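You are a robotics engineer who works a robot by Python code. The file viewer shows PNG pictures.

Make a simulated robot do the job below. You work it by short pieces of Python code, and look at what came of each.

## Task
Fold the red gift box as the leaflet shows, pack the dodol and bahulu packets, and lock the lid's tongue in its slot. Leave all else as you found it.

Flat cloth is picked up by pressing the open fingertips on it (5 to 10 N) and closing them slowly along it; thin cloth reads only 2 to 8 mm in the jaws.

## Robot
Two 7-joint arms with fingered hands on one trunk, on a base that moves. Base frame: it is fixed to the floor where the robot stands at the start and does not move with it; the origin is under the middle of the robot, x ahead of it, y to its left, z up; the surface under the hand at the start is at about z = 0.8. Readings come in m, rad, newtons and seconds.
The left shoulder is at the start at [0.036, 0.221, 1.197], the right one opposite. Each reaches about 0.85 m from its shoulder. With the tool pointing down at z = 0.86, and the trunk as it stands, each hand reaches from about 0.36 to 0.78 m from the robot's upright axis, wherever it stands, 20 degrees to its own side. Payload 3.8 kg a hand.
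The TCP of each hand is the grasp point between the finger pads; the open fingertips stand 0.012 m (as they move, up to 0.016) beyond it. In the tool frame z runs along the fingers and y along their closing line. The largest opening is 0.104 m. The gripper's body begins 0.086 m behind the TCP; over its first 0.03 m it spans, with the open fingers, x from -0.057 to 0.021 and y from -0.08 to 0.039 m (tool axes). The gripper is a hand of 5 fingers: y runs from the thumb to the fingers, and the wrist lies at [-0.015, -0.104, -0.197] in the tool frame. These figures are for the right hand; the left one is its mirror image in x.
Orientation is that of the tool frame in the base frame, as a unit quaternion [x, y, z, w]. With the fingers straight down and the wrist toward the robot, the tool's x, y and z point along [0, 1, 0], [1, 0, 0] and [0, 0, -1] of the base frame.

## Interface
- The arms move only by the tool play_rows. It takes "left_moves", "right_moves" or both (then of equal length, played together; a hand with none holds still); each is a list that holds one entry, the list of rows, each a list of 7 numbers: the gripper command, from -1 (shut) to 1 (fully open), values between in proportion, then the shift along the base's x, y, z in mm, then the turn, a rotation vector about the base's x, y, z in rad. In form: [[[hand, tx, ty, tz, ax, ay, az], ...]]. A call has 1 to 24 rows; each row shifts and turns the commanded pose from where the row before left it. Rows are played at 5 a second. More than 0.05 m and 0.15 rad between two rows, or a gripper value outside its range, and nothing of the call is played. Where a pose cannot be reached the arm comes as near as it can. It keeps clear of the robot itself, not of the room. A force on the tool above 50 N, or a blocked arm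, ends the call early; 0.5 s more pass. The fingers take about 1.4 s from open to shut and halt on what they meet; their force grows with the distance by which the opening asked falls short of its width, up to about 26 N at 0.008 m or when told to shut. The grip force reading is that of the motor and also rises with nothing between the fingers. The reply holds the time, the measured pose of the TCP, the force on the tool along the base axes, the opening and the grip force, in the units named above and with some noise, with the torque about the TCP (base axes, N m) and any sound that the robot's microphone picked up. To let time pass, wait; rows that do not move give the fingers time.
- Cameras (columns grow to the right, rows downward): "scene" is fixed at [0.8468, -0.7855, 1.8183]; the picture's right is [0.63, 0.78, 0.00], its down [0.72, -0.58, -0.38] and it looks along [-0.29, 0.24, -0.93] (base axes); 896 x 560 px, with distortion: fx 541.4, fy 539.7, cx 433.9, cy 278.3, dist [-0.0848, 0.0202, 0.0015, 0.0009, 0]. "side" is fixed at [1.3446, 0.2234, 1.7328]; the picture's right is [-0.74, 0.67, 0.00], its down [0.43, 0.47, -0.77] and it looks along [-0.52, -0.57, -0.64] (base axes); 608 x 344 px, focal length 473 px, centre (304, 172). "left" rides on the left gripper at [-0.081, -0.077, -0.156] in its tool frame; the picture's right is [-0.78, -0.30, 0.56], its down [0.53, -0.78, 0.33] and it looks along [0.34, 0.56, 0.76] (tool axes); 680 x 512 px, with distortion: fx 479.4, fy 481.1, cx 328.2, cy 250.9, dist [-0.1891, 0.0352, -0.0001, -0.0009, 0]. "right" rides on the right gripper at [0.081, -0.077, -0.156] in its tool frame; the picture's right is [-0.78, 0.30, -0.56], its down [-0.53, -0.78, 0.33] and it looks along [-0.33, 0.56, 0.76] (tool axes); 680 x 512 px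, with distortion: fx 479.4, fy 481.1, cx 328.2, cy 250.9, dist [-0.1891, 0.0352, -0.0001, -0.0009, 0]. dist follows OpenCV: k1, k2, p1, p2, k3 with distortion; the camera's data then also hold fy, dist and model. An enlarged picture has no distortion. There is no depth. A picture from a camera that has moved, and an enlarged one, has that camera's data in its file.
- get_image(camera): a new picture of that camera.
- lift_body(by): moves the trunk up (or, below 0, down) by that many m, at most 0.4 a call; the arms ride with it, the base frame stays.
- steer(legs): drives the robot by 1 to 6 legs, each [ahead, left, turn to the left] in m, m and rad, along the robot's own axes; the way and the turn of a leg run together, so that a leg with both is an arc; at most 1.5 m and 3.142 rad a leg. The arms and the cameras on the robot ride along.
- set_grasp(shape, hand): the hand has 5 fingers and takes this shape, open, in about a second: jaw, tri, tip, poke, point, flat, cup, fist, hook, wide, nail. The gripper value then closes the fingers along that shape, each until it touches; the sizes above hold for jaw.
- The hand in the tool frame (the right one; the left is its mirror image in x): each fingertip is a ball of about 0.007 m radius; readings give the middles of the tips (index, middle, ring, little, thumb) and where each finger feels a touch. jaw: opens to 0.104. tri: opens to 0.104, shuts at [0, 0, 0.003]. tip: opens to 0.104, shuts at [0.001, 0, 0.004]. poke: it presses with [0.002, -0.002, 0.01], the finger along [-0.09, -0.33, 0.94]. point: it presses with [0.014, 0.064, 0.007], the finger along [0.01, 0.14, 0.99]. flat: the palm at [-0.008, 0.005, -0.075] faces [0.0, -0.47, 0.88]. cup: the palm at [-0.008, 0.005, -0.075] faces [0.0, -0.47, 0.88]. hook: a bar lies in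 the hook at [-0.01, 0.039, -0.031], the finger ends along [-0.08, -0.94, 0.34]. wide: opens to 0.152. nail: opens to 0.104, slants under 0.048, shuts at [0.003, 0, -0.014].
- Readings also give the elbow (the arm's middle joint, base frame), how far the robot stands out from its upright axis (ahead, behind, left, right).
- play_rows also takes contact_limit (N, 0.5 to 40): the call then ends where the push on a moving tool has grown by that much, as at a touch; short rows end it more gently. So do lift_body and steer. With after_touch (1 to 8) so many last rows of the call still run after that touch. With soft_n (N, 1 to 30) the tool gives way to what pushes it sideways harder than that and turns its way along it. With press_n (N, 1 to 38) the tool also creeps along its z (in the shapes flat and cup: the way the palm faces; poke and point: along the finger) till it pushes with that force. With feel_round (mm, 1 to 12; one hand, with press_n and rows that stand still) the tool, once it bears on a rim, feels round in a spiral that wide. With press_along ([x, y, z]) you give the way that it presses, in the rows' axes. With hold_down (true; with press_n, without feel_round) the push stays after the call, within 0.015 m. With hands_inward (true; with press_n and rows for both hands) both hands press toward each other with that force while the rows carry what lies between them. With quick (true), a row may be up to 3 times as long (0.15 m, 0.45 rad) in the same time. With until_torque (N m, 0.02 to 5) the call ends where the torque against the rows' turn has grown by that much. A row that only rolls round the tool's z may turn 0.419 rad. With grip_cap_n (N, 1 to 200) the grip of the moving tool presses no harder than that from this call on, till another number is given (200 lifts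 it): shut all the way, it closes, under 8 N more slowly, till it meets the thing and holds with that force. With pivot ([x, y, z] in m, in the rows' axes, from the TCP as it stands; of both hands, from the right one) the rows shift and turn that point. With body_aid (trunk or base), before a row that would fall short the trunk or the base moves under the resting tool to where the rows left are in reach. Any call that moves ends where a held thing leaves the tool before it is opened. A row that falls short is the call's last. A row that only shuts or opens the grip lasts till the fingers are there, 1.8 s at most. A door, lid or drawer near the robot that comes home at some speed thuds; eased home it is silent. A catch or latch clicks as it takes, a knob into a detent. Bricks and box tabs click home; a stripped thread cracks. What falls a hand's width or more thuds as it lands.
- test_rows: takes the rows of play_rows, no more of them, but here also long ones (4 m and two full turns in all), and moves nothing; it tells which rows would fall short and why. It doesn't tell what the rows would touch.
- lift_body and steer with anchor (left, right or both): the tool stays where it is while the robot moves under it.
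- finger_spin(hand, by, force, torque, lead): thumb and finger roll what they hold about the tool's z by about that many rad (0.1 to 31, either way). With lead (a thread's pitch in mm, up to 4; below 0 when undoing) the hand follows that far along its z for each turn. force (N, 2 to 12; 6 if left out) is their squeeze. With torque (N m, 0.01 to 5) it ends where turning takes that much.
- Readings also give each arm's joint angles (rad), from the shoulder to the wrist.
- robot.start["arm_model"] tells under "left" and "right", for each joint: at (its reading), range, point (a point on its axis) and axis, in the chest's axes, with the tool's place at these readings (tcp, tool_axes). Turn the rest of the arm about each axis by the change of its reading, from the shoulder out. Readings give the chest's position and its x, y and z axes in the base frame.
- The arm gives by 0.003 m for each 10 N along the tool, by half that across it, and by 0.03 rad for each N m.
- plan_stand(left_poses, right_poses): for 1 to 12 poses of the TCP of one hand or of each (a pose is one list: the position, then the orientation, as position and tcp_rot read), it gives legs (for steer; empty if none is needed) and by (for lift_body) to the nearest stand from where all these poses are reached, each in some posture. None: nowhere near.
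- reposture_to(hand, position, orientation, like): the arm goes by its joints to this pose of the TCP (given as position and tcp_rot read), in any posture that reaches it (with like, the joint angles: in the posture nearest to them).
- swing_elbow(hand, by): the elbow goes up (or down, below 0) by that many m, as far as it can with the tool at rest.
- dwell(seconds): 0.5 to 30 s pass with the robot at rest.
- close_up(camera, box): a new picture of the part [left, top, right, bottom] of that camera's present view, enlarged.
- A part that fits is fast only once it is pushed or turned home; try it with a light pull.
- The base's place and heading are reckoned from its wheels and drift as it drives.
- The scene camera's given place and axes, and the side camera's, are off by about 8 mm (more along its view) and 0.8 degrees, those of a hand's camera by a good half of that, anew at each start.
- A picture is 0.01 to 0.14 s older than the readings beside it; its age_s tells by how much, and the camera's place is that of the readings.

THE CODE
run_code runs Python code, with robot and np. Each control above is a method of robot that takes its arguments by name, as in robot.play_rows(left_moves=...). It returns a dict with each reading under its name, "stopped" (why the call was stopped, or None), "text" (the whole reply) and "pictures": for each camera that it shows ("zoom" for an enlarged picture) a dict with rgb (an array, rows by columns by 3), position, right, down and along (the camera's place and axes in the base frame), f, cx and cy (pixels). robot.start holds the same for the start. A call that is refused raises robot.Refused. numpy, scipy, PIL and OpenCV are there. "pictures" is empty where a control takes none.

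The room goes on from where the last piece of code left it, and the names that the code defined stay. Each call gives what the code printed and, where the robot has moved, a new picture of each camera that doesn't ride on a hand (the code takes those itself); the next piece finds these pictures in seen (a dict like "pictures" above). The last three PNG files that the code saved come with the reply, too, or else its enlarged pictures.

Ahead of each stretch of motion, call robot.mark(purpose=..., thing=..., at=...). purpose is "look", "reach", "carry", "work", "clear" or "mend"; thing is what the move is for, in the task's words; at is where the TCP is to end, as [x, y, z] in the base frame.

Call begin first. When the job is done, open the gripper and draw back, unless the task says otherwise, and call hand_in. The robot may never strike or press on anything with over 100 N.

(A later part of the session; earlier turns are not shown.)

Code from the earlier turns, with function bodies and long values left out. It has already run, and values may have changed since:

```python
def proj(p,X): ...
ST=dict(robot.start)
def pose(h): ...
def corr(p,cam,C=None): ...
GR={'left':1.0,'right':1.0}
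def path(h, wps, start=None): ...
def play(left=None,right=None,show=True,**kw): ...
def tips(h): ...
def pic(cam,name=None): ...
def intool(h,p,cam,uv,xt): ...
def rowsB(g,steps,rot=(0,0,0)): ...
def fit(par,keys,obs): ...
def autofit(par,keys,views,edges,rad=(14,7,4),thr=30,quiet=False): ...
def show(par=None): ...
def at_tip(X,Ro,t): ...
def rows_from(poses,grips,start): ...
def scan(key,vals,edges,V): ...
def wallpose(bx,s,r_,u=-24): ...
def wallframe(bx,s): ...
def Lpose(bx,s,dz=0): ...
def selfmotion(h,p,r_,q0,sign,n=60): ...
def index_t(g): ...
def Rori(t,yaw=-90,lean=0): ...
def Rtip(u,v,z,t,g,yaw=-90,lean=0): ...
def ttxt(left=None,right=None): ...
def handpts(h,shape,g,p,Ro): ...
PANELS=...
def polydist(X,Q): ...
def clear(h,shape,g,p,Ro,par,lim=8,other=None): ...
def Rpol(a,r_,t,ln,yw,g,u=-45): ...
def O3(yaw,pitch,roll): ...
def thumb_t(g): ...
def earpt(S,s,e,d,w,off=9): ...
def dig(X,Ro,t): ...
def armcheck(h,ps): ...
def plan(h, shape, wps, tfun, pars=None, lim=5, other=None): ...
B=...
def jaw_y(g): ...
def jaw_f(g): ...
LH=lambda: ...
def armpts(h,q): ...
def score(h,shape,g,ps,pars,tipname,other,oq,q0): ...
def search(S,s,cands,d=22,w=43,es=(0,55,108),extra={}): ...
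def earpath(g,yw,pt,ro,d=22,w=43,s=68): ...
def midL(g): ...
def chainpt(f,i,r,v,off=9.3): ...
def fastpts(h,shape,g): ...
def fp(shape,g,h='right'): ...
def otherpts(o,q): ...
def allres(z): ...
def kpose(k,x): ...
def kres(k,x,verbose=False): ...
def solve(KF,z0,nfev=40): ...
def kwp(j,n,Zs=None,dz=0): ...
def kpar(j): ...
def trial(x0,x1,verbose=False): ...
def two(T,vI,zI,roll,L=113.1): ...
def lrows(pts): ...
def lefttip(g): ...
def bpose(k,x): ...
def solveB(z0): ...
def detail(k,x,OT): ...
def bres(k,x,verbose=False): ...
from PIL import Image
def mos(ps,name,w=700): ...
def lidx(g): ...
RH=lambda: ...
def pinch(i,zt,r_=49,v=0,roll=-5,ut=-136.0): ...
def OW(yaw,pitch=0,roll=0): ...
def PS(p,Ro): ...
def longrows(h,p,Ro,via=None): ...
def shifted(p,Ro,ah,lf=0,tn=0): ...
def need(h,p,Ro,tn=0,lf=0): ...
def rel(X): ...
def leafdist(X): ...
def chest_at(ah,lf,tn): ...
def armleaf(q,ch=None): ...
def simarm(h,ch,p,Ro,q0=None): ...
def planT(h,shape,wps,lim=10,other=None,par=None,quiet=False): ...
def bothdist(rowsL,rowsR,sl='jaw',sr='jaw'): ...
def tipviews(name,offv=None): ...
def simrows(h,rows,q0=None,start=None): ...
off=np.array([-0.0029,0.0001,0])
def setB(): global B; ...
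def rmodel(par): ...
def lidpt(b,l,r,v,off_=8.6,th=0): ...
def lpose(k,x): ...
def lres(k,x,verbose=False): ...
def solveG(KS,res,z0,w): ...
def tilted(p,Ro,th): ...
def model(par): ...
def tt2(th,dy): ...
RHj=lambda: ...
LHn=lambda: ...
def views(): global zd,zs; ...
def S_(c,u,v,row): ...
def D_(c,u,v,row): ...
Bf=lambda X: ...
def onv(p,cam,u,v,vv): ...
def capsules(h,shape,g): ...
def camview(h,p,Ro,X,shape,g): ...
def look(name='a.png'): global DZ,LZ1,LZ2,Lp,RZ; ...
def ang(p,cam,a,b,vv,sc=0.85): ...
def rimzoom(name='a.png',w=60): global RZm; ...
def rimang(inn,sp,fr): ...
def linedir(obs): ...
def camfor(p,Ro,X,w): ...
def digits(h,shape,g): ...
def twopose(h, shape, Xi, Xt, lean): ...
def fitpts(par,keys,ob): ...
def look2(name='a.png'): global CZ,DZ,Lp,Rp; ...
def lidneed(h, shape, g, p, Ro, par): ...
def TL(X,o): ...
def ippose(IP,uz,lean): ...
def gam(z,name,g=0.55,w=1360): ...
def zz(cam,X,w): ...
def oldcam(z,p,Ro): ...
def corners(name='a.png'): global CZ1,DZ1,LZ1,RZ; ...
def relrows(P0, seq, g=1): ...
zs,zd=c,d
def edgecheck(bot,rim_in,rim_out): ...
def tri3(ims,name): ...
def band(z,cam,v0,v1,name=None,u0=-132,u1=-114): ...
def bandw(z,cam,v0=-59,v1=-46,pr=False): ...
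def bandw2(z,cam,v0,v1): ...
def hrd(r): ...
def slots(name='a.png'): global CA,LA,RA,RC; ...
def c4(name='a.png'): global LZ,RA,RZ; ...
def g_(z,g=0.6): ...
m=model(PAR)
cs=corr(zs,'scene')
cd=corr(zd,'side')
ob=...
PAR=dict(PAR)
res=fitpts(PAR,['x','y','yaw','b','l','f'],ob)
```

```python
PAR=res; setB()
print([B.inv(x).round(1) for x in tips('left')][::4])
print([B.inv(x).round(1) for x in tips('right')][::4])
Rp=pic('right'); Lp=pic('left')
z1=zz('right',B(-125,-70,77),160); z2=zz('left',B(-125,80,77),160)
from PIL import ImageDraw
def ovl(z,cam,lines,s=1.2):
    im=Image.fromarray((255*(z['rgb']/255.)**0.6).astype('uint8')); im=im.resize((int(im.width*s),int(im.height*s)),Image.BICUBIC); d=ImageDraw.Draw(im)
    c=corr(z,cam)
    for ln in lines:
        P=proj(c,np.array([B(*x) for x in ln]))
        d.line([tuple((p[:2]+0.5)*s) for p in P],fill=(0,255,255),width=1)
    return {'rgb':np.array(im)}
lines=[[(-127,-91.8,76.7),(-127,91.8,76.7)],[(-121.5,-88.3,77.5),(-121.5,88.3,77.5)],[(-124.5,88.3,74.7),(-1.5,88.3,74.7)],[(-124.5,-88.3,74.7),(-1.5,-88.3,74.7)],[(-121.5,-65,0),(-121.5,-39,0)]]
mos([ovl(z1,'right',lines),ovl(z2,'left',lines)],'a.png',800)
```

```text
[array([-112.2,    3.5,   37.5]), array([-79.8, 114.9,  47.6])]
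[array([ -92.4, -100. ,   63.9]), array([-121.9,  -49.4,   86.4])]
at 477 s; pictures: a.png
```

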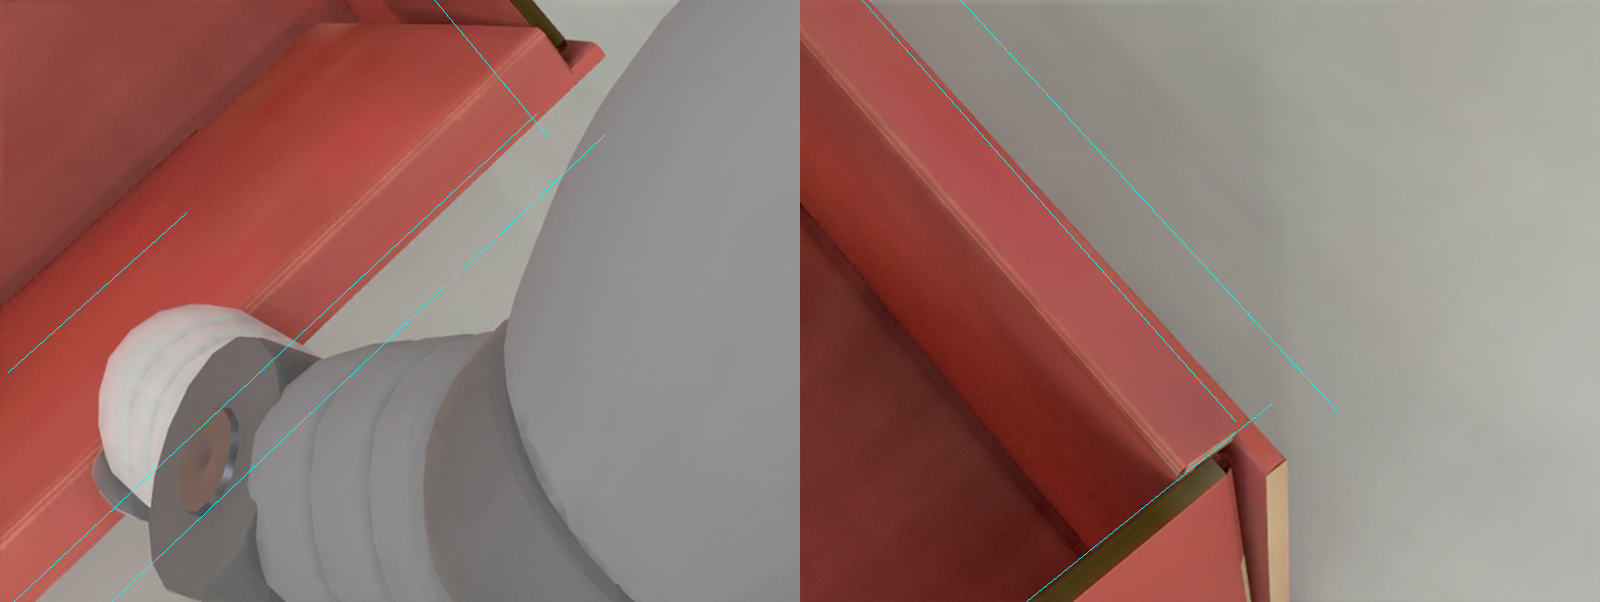

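```python
SBOX=None
def sideavg(n=8,X=None):
    global SBOX
    if SBOX is None:
        p=proj(corr(pic('side'),'side'),B(-124,88,76))[0]
        SBOX=[int(p[0])-19,int(p[1])-11,int(p[0])+19,int(p[1])+11]
    acc=[]
    for i in range(n):
        z=robot.close_up(camera='side',box=SBOX)['pictures']['zoom']; acc.append(z['rgb'].astype(float))
    m=np.mean(acc,0); return m
def crop(m,cx=304,cy=172,w=60,h=45):
    cr=m[cy-h:cy+h,cx-w:cx+w]
    return {'rgb':(255*(cr/255)**0.7).astype('uint8')}
S0=sideavg()
robot.mark(purpose='work',thing='front wall tabs of the gift box',at=[0.498,-0.417,0.872])
r=play(None,rowsB(GR['right'],[(0,0,-2),(0,0,0),(0,0,0),(0,0,0),(0,0,0),(0,0,0)]),press_n=22,press_along=[0,0,-1]); print(hrd(r))
S1=sideavg()
print([B.inv(x).round(1) for x in tips('right')][::4])
LZ=zz('left',B(-120,88,77),50); RA=zz('right',B(-118,-58,0),90)
mos([crop(S0),crop(S1),LZ,RA],'a.png',800)
```

```text
t 478.2 stopped None
  left [0.5331, -0.2853, 0.8468] F [0.6, -0.4, 0.1] T [-0.03, 0.0, 0.02] gap 0.1011 gf 0.1 q [0.607, 0.487, -0.723, 1.768, 1.354, -1.749, -0.778] elb [0.4484, 0.0127, 0.9766]
  right [0.4971, -0.4153, 0.874] F [-2.2, -3.7, 22.9] T [0.86, 0.17, 0.05] gap 0.0484 gf 0.0 q [0.84, 0.747, -1.244, 2.377, 0.641, -1.868, 2.599] elb [0.3001, -0.7098, 1.0314]
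  > left_mean force: [0.45, 0.53, 0.08]
  > left_touch: [[-0.0062, 0.0609, 0.0047], -, -, -, [0.001, -0.0389, -0.0279]]
  > right_mean force: [-1.32, -5.53, 20.5]
  > right_touch: [-, -, -, -, [-0.0008, -0.0362, 0.0112]]
  > right joints allow a turn about the tool's z of: [0.349, -0.698]
  > heard: click, click
['heard: click, click']
[array([-93.3, -98.3,  58.8]), array([-122.8,  -46.1,   84.1])]
at 478 s; pictures: scene, side, a.png
```

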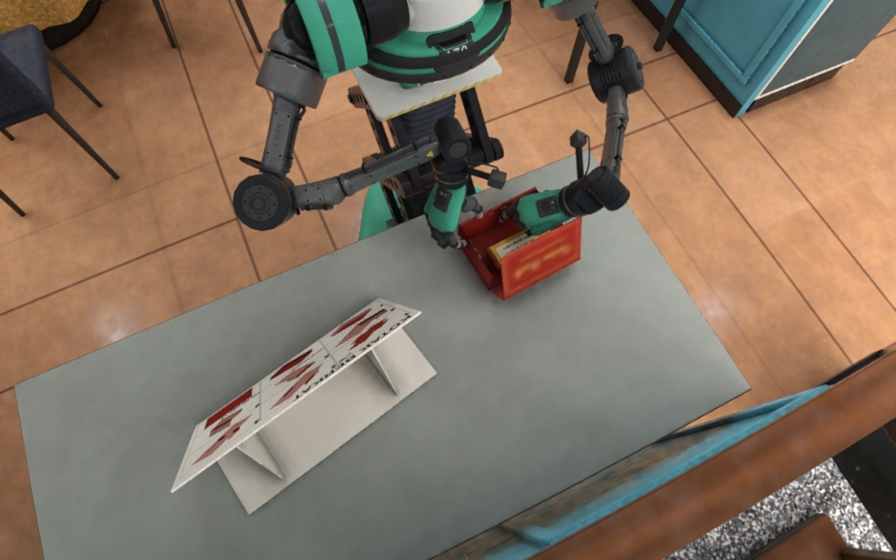

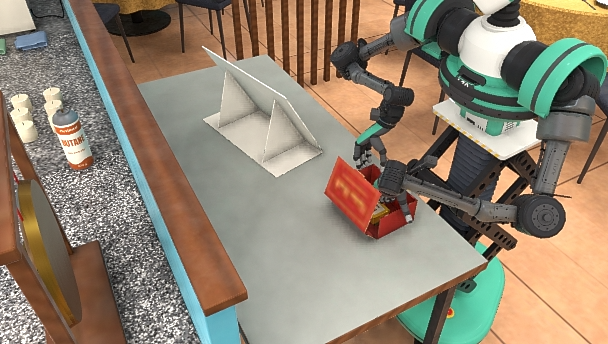

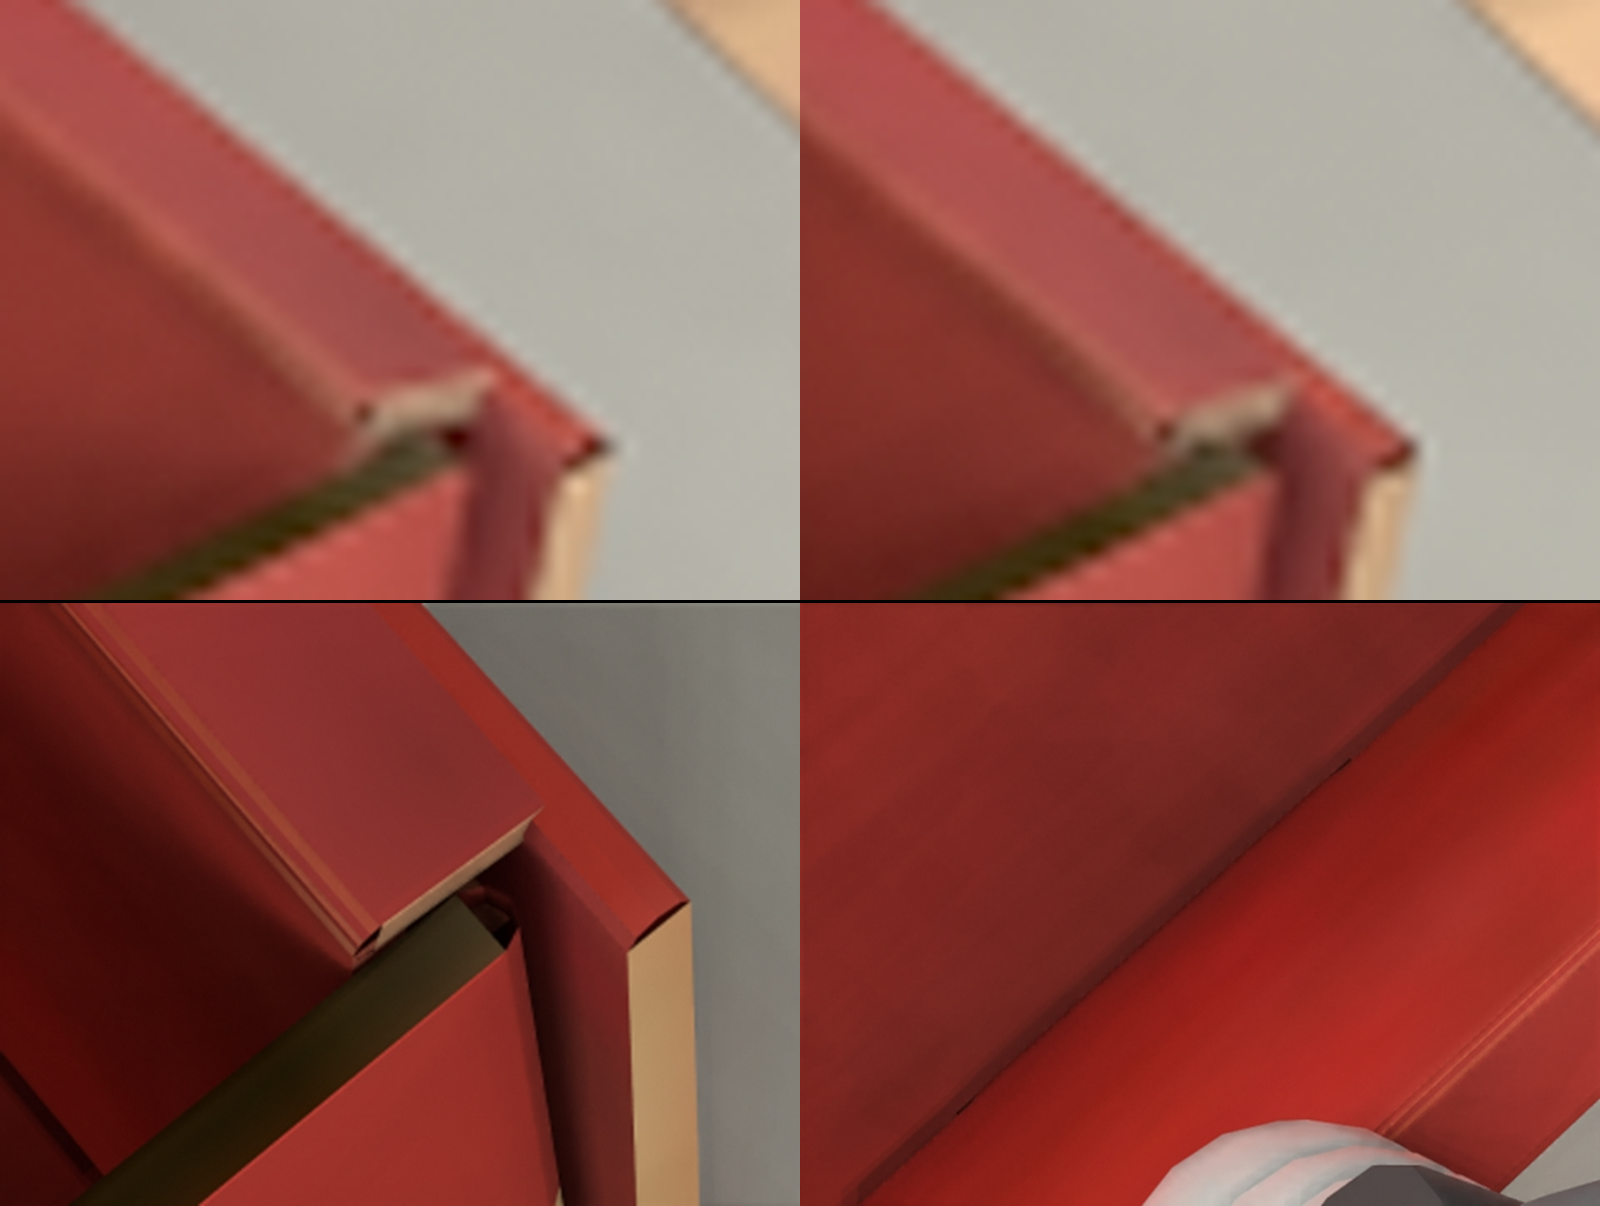

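```python
r=play(None,rowsB(GR['right'],[(0,0,0),(0,0,0),(0,0,0),(0,0,0)]),press_n=29,press_along=[0,0,-1]); print(hrd(r))
S2=sideavg()
print([B.inv(x).round(1) for x in tips('right')][::4])
LZ=zz('left',B(-120,88,77),50); RA=zz('right',B(-118,-58,0),90)
mos([crop(S1),crop(S2),LZ,RA],'a.png',800)
```

```text
t 479.5 stopped None
  left [0.5329, -0.2853, 0.847] F [1.1, 0.1, 0.6] T [0.03, 0.01, 0.05] gap 0.1014 gf 0.2 q [0.607, 0.487, -0.723, 1.768, 1.354, -1.749, -0.778] elb [0.4484, 0.0127, 0.9766]
  right [0.4976, -0.4151, 0.874] F [0.2, -3.8, 28.7] T [1.05, 0.24, 0.05] gap 0.0476 gf 0.1 q [0.838, 0.75, -1.241, 2.377, 0.641, -1.859, 2.599] elb [0.3029, -0.7109, 1.0331]
  > left_mean force: [1.19, 1.51, 0.52]
  > left_touch: [[-0.0052, 0.0617, 0.0052], -, -, -, [0.0013, -0.0388, -0.0276]]
  > right_mean force: [-0.87, -4.32, 27.76]
  > right_touch: [-, -, -, -, [-0.0008, -0.0364, 0.0108]]
  > right joints allow a turn about the tool's z of: [0.524, -6.283]
[]
[array([-93.2, -98. ,  58.3]), array([-122.4,  -45.9,   84.3])]
at 480 s; pictures: scene, side, a.png
```

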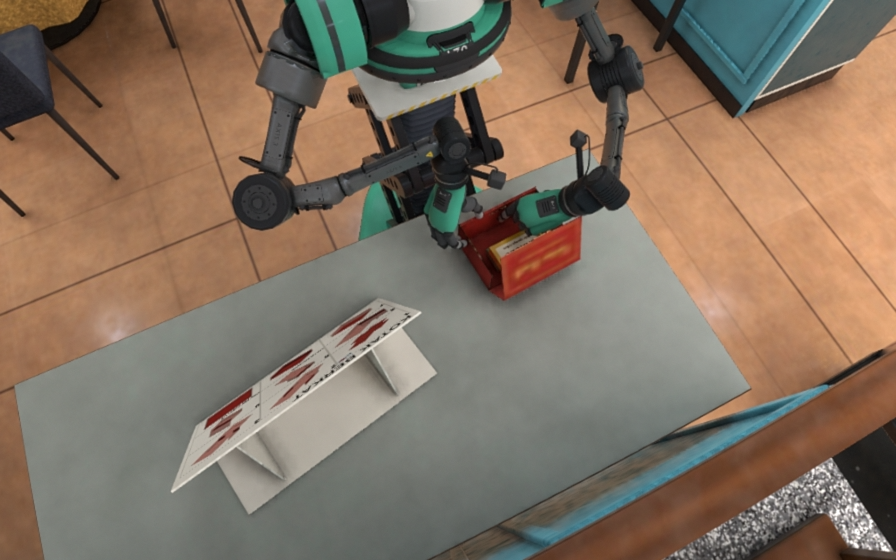

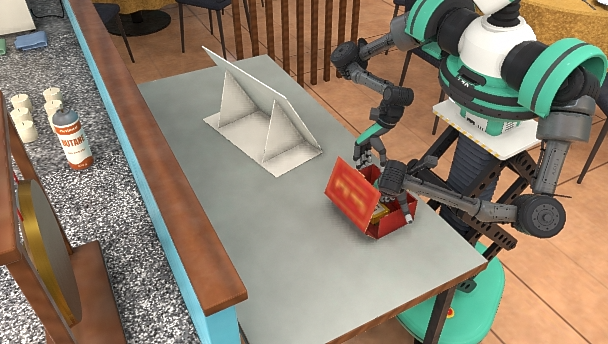

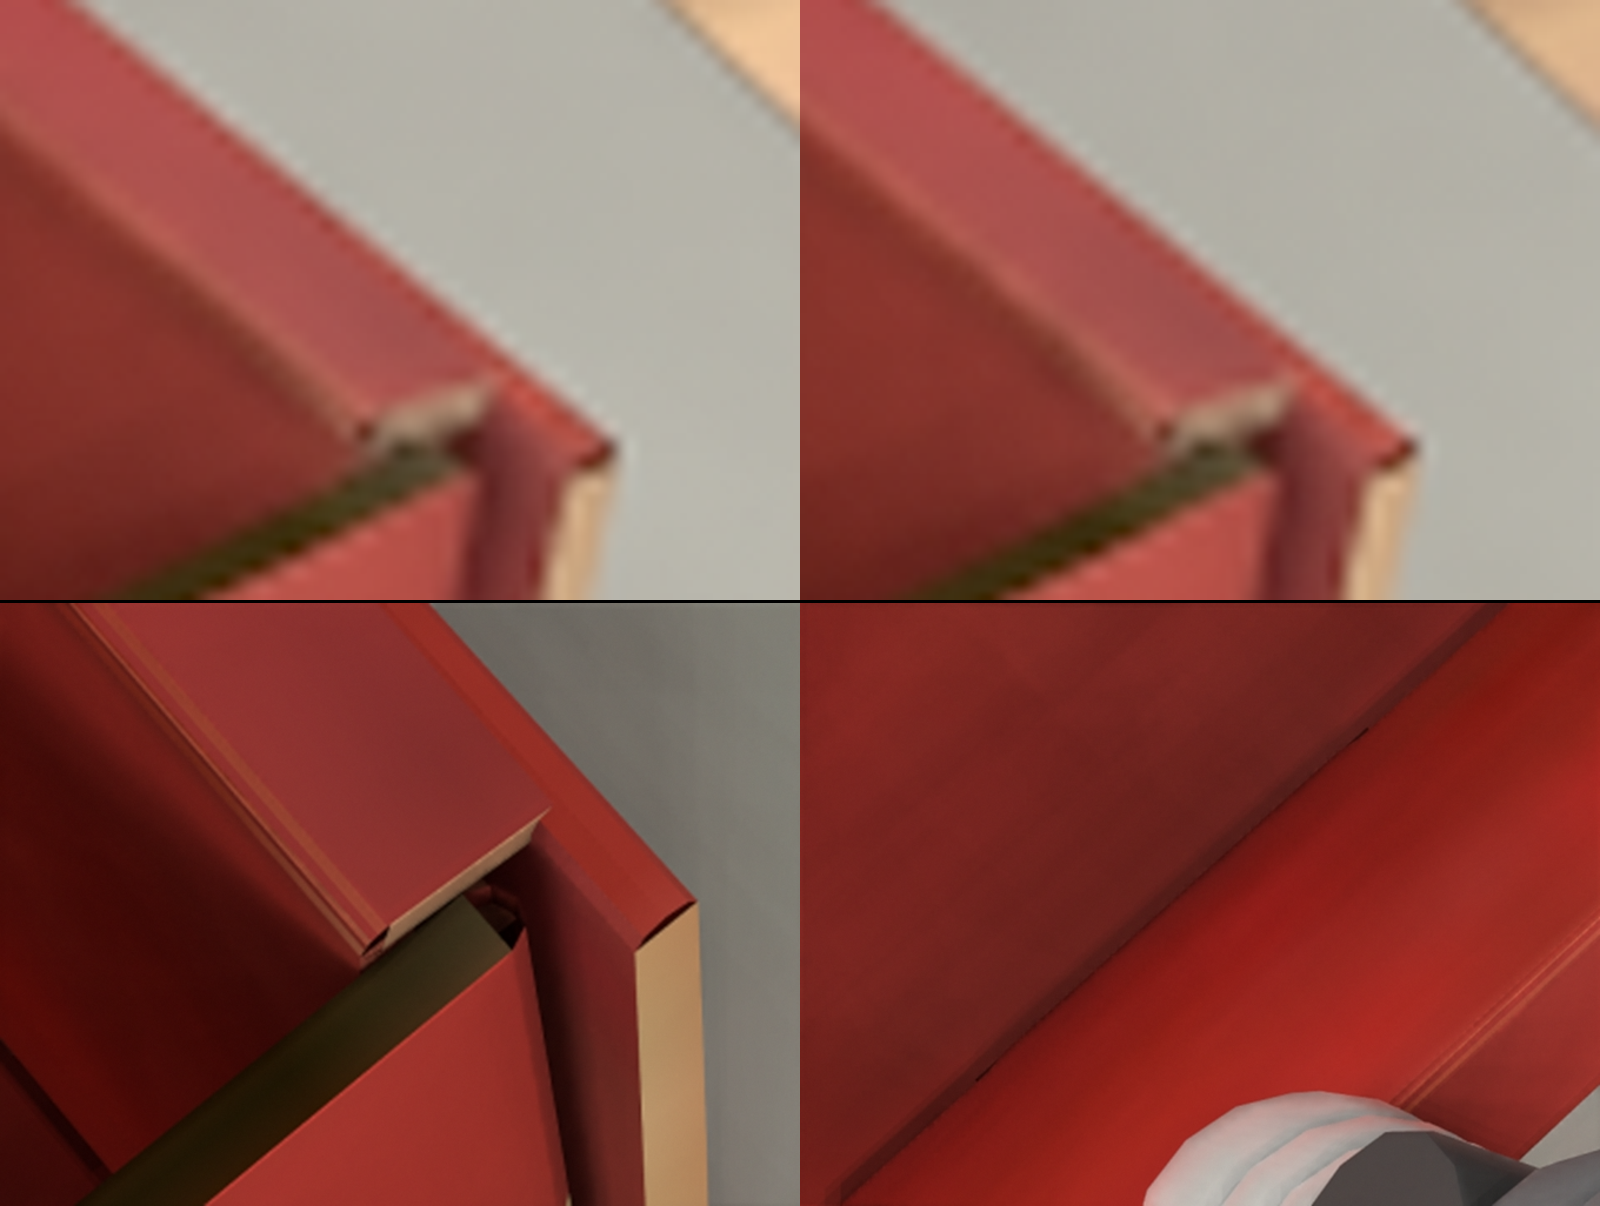

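```python
def touchB(h):
    p,Ro=pose(h)[:2]
    out=[]
    t=ST.get(h+'_touch')
    print(h,t)
    return p,Ro
pL,RL=touchB('left'); pR,RR=touchB('right')
print(B.inv(pL+RL.apply([-0.0052,0.0617,0.0052])).round(1),B.inv(pL+RL.apply([0.0013,-0.0388,-0.0276])).round(1))
print(B.inv(pR+RR.apply([-0.0008,-0.0364,0.0108])).round(1))
print([B.inv(x).round(1) for x in tips('left')])
print([B.inv(x).round(1) for x in tips('right')])
from scipy.optimize import least_squares
def o3of(Ro,x0=(-90,0,0)):
    s=least_squares(lambda x:(O3(*x)*Ro.inv()).as_rotvec(),x0); return s.x.round(1)
print(o3of(RL),o3of(RR),B.inv(pL),B.inv(pR),off,GR)
print(lidpt(46,64,60,10), lidpt(90,90,60,10))
print(TL((0,0,100),(-102,-5.5,-20)))
print(clear('left','nail',1,pL,RL,PAR,15))
```

```text
left [[-0.0052, 0.0617, 0.0052], None, None, None, [0.0013, -0.0388, -0.0276]]
right [None, None, None, None, [-0.0008, -0.0364, 0.0108]]
[-121.8    1.3   36.4] [-77.9  89.7  74.7]
[-124.8  -40.9   77.3]
[array([-114.6,    2.6,   38.4]), array([-74.8,  51.3,  86.3]), array([-56.9,  48. ,  89.5]), array([-43.5,  45.6,  91.9]), array([-79.4, 118.6,  52.5])]
[array([-93.2, -98. ,  58.3]), array([-109.1, -102.3,   54. ]), array([-123.7, -110.4,   54.5]), array([-137.5, -121.7,   59.8]), array([-122.4,  -45.9,   84.3])]
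[-106.4   -5.5  -19.6] [-65.1 -23.6  15.1] [-98.15198583  58.01099982  45.5       ] [-110.81538659  -75.90602031   72.5       ] [-0.0029  0.0001  0.    ] {'left': 1, 'right': -0.383}
[ 33.75492957  10.         107.1590272 ] [-60.   10.   75.1]
(array([ 0.64174974, -0.30601093,  0.90892979]), Rotation.from_matrix(array([[ 0.88459781, -0.36985347, -0.28406888],
                            [-0.31872174, -0.92413311,  0.21069991],
                            [-0.34044555, -0.09584575, -0.93536646]])))
thb0-sideL:13 thb1-sideL:7 thb2-sideL:11 idx0-front:2 idx1-front:5 idx2-front:9 idx0-inner:-2 idx1-inner:1 idx2-inner:6 palm-lid:11 wrist-lid:-1
at 480 s; pictures: none, as the robot has not moved
```

```python
o=(-106,-5.5,-20)
def W(X,o,g,n): 
    p,Ro=TL(X,o); return (p,Ro,g,n)
wps=[W((-112,5,50),o,1,2),W((-111,10,92),o,1,3),W((-105,22,135),(-104,-5,-24),1,3),W((-70,30,180),(-100,-5,-28),1,3)]
rowsL=planT('left','nail',wps,lim=15)
print(type(rowsL),len(rowsL))
```

```text
row 1 thb0-sideL:14 thb1-sideL:10 idx0-front:4 idx1-front:6 idx2-front:11 idx0-inner:0 idx1-inner:3 idx2-inner:8 palm-lid:9 wrist-lid:-0
 row 2 thb1-sideL:15 idx0-front:5 idx1-front:8 idx0-inner:2 idx1-inner:4 idx2-inner:12 palm-lid:10 wrist-lid:2
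 row 3 idx0-front:6 idx1-front:8 idx0-inner:2 idx1-inner:4 palm-lid:13 wrist-lid:9
 row 4 idx0-front:6 idx1-front:14 idx0-inner:2 idx1-inner:11
 row 5 idx0-front:12 idx0-inner:10
left (11, np.float64(20.9), np.float64(0.034)) every row is in reach
<class 'list'> 11
at 480 s; pictures: scene, side
```

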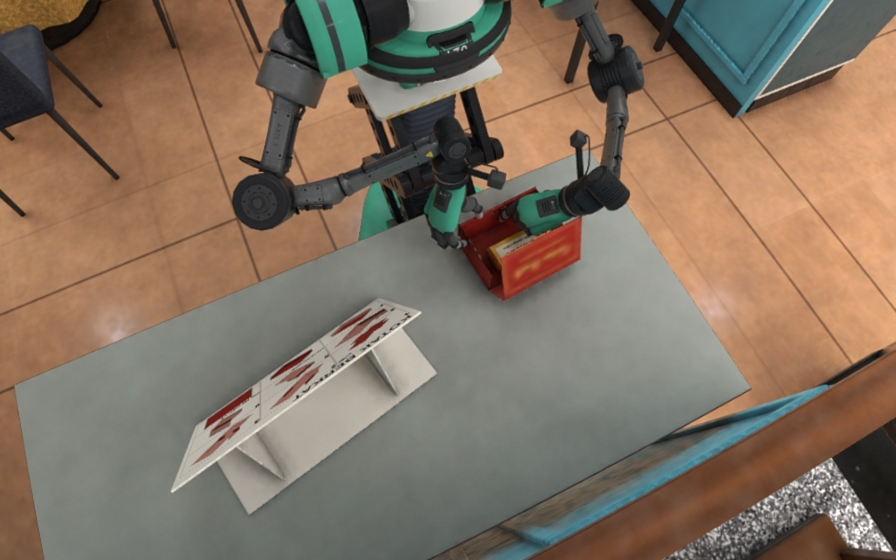

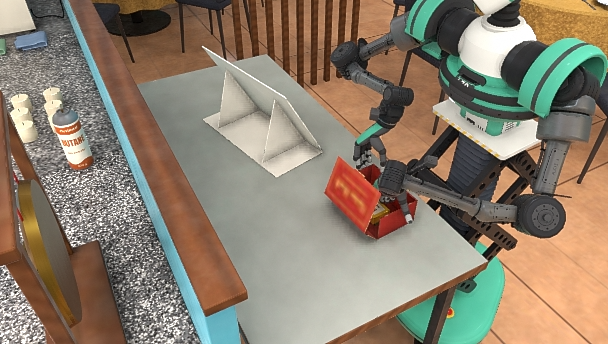

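```python
wps=[W((-109,5,42),o,1,1),W((-108,10,92),o,1,4),W((-103,22,135),(-104,-5,-24),1,3),W((-70,30,182),(-100,-5,-28),1,3)]
rowsL=planT('left','nail',wps,lim=8)
rowsR=rowsB(GR['right'],[(0,0,0)]*2+[(0,0,1)]*7+[(0,0,0)]*2)
print(bothdist(rowsL,rowsR,'nail','wide'))
robot.mark(purpose='clear',thing='front wall of the gift box',at=[float(x) for x in wps[-1][0]])
r=play(rowsL,rowsR); print(hrd(r))
S3=sideavg()
views(); show()
mos([crop(S2),crop(S3)],'c.png',800)
```

```text
row 1 idx0-inner:4 idx1-inner:7 palm-lid:4 wrist-lid:-5
 row 2 idx0-inner:5 idx1-inner:8 palm-lid:7 wrist-lid:-1
 row 3 idx0-inner:5 idx1-inner:8
 row 4 idx0-inner:5
left (11, np.float64(21.1), np.float64(0.034)) every row is in reach
[41, 42, 41, 42, 44, 50, 59, 65, 74, 75, 73]
t 483.0 stopped None
  left [0.5799, -0.2625, 0.9908] F [-0.3, 0.3, -0.3] T [0.02, -0.02, -0.01] gap 0.1025 gf 0.1 q [1.044, 0.635, -0.85, 1.677, 1.834, -1.792, -0.52] elb [0.5175, 0.0339, 1.0708]
  right [0.4976, -0.4148, 0.8749] F [0.6, 1.3, 16.1] T [0.53, 0.13, -0.05] gap 0.0445 gf 0.1 q [0.845, 0.731, -1.244, 2.374, 0.641, -1.887, 2.602] elb [0.3048, -0.7077, 1.0331]
  > right_touch: [[0.0087, 0.0263, 0.0069], -, -, -, [-0.0015, -0.0323, 0.0108]]
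  > left joints allow a turn about the tool's z of: [1.396, -3.84]
  > right joints allow a turn about the tool's z of: [0.349, -0.698]
[]
at 483 s; pictures: scene, side, a.png, b.png, c.png
```

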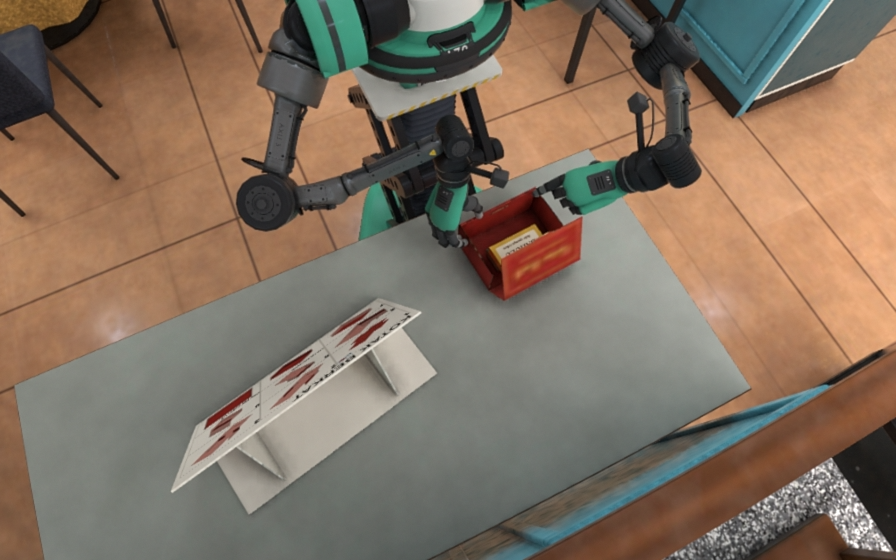

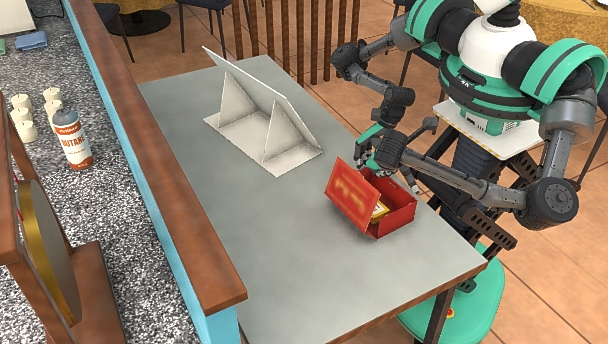

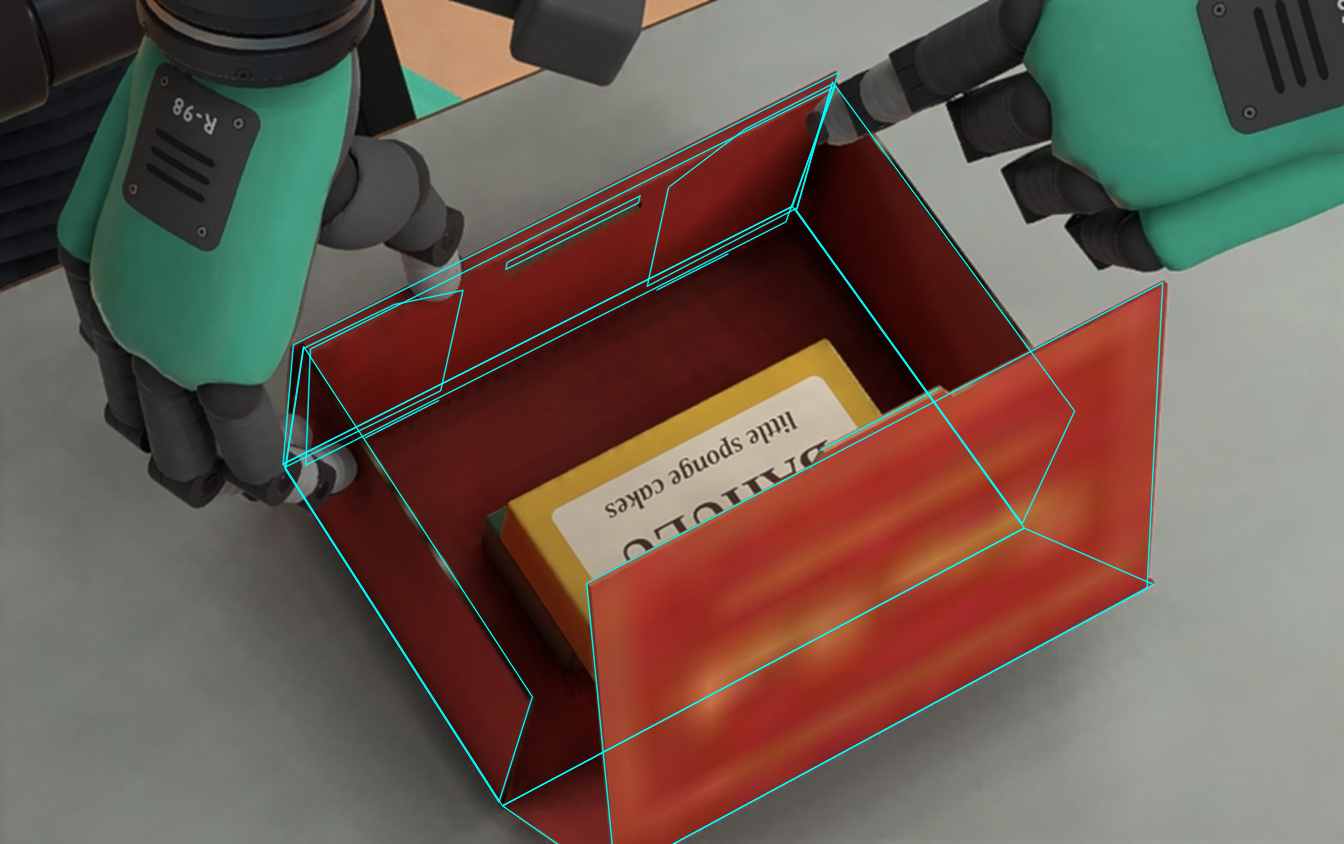

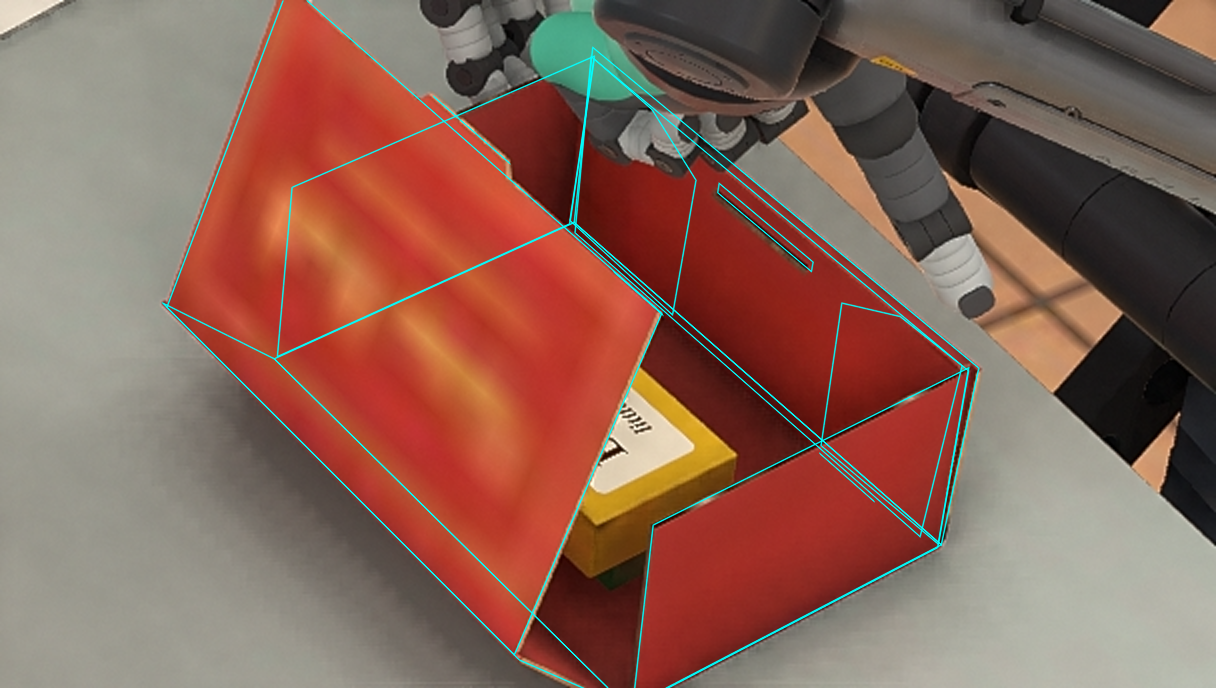

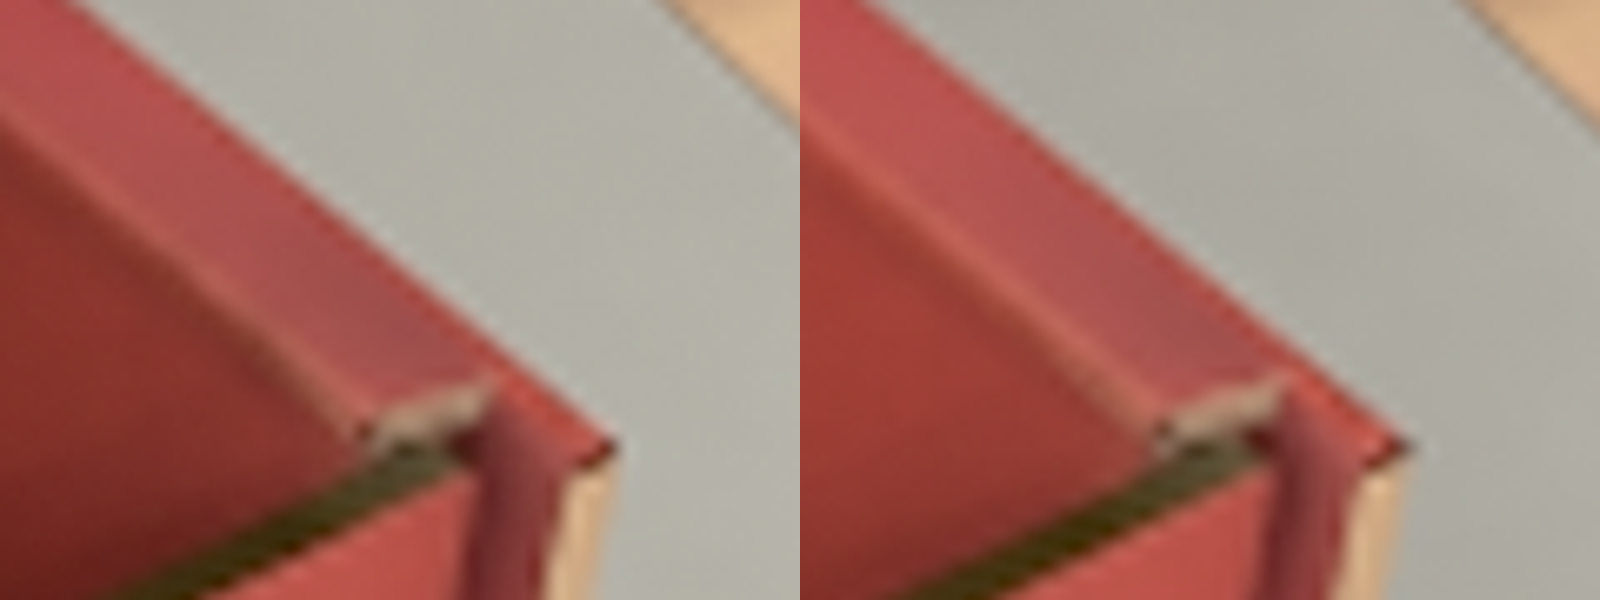

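```python
oL=(-100,-5,-28)
X0=lidpt(46,64,62,10,off_=14)
print(X0)
wps=[W((-15,22,187),oL,1,3),W((26,14,168),oL,1,2),W((39,10,130),oL,1,2),W(X0,oL,1,2)]
rowsL=planT('left','nail',wps,lim=12)
seq=[(46,64,62),(53,72,60.2),(61,80,58.2),(69,87,56.4),(76,92,55),(81,95,54),(84,96,53.5),(90,90,53.5)]
wp2=wps+[W(lidpt(b,l,r_,10,off_=7.75),oL,1,1) for b,l,r_ in seq]
rows=path('left',wp2)
print(ttxt(robot.test_rows(left_moves=[rows])) if False else robot.test_rows(left_moves=[rows])['text'][:600])
for b,l,r_ in seq:
    P=dict(PAR,b=b,l=l); p,Ro=TL(lidpt(b,l,r_,10,off_=7.75),oL)
    print(b,l,lidpt(b,l,r_,10,off_=7.75).round(1),'tip',lidpt(b,l,124,0,off_=0).round(1),clear('left','nail',1,p,Ro,P,12))
```

```text
[ 38.14522944  10.         110.88532122]
 row 4 idx0-lid:11
 row 7 idx0-lid:12
 row 8 idx0-lid:8
 row 9 idx0-lid:5
left (9, np.float64(24.0), np.float64(0.002)) every row is in reach
every row is in reach
left fingertips at the last pose, as now bent (base frame): [[0.567, -0.34, 0.876], [0.616, -0.296, 0.92], [0.634, -0.299, 0.92], [0.647, -0.303, 0.919], [0.607, -0.231, 0.885]]
46 64 [ 32.3  10.  108.7] tip [  3.8   0.  164.4] idx0-lid:-1 idx1-lid:8
53 72 [ 11.8  10.  106.9] tip [-31.1   0.  154.7] idx0-lid:-1 idx1-lid:11
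61 80 [ -8.1  10.  100.8] tip [-64.1   0.  136.2] idx0-lid:-2
69 87 [-24.5  10.   92.1] tip [-89.4   0.  112.5] idx0-lid:-2
76 92 [-36.1  10.   83.5] tip [-105.2    0.    90.3] idx0-lid:-2
81 95 [-42.9  10.   77.2] tip [-113.3    0.    74.3] idx0-lid:-1
84 96 [-46.5  10.   73.9] tip [-117.     0.    66.1] idx0-lid:-1
90 90 [-53.5  10.   74.2] tip [-124.     0.    66.5] idx0-lid:-1
at 483 s; pictures: scene, side
```

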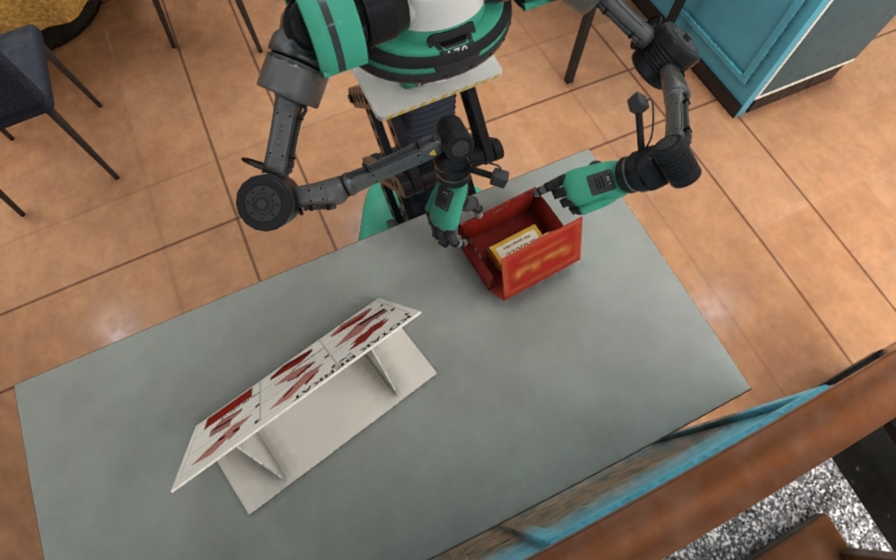

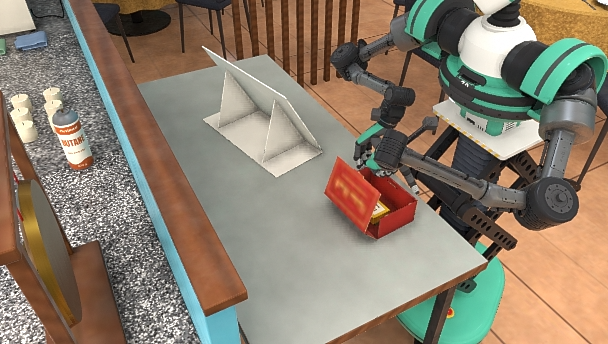

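```python
rowsR=rowsB(GR['right'],[(0,0,3),(0,0,3),(0,0,3),(0,0,3),(0,-1,2),(-3,-2,0),(-3,-2,0),(0,0,0),(0,0,0)])
robot.mark(purpose='reach',thing='lid of the gift box',at=[float(x) for x in wps[-1][0]])
r=play(rowsL,rowsR); print(hrd(r))
print([B.inv(x).round(1) for x in tips('left')][::4])
print([B.inv(x).round(1) for x in tips('right')][::4])
S4=sideavg()
views(); show()
mos([crop(S3),crop(S4)],'c.png',800)
```

```text
t 485.9 stopped None
  left [0.6781, -0.3029, 0.92] F [0.3, -0.3, -0.7] T [0.0, 0.05, -0.01] gap 0.1025 gf 0.0 q [1.206, 0.342, -1.002, 0.997, 1.709, -1.78, -0.899] elb [0.549, -0.0538, 1.088]
  right [0.4892, -0.4192, 0.8842] F [-0.1, 0.0, 0.2] T [-0.03, 0.0, 0.0] gap 0.0459 gf 0.0 q [0.845, 0.742, -1.237, 2.41, 0.649, -1.93, 2.611] elb [0.3001, -0.7065, 1.0336]
  > left joints allow a turn about the tool's z of: [0.349, -3.316]
  > right joints allow a turn about the tool's z of: [0.349, -0.349]
[]
[array([ 37.5,   8.5, 112. ]), array([ 57. , 123.8, 122.1])]
[array([-100.9, -103.1,   69.6]), array([-130.1,  -53.4,   91.3])]
at 486 s; pictures: scene, side, a.png, b.png, c.png
```

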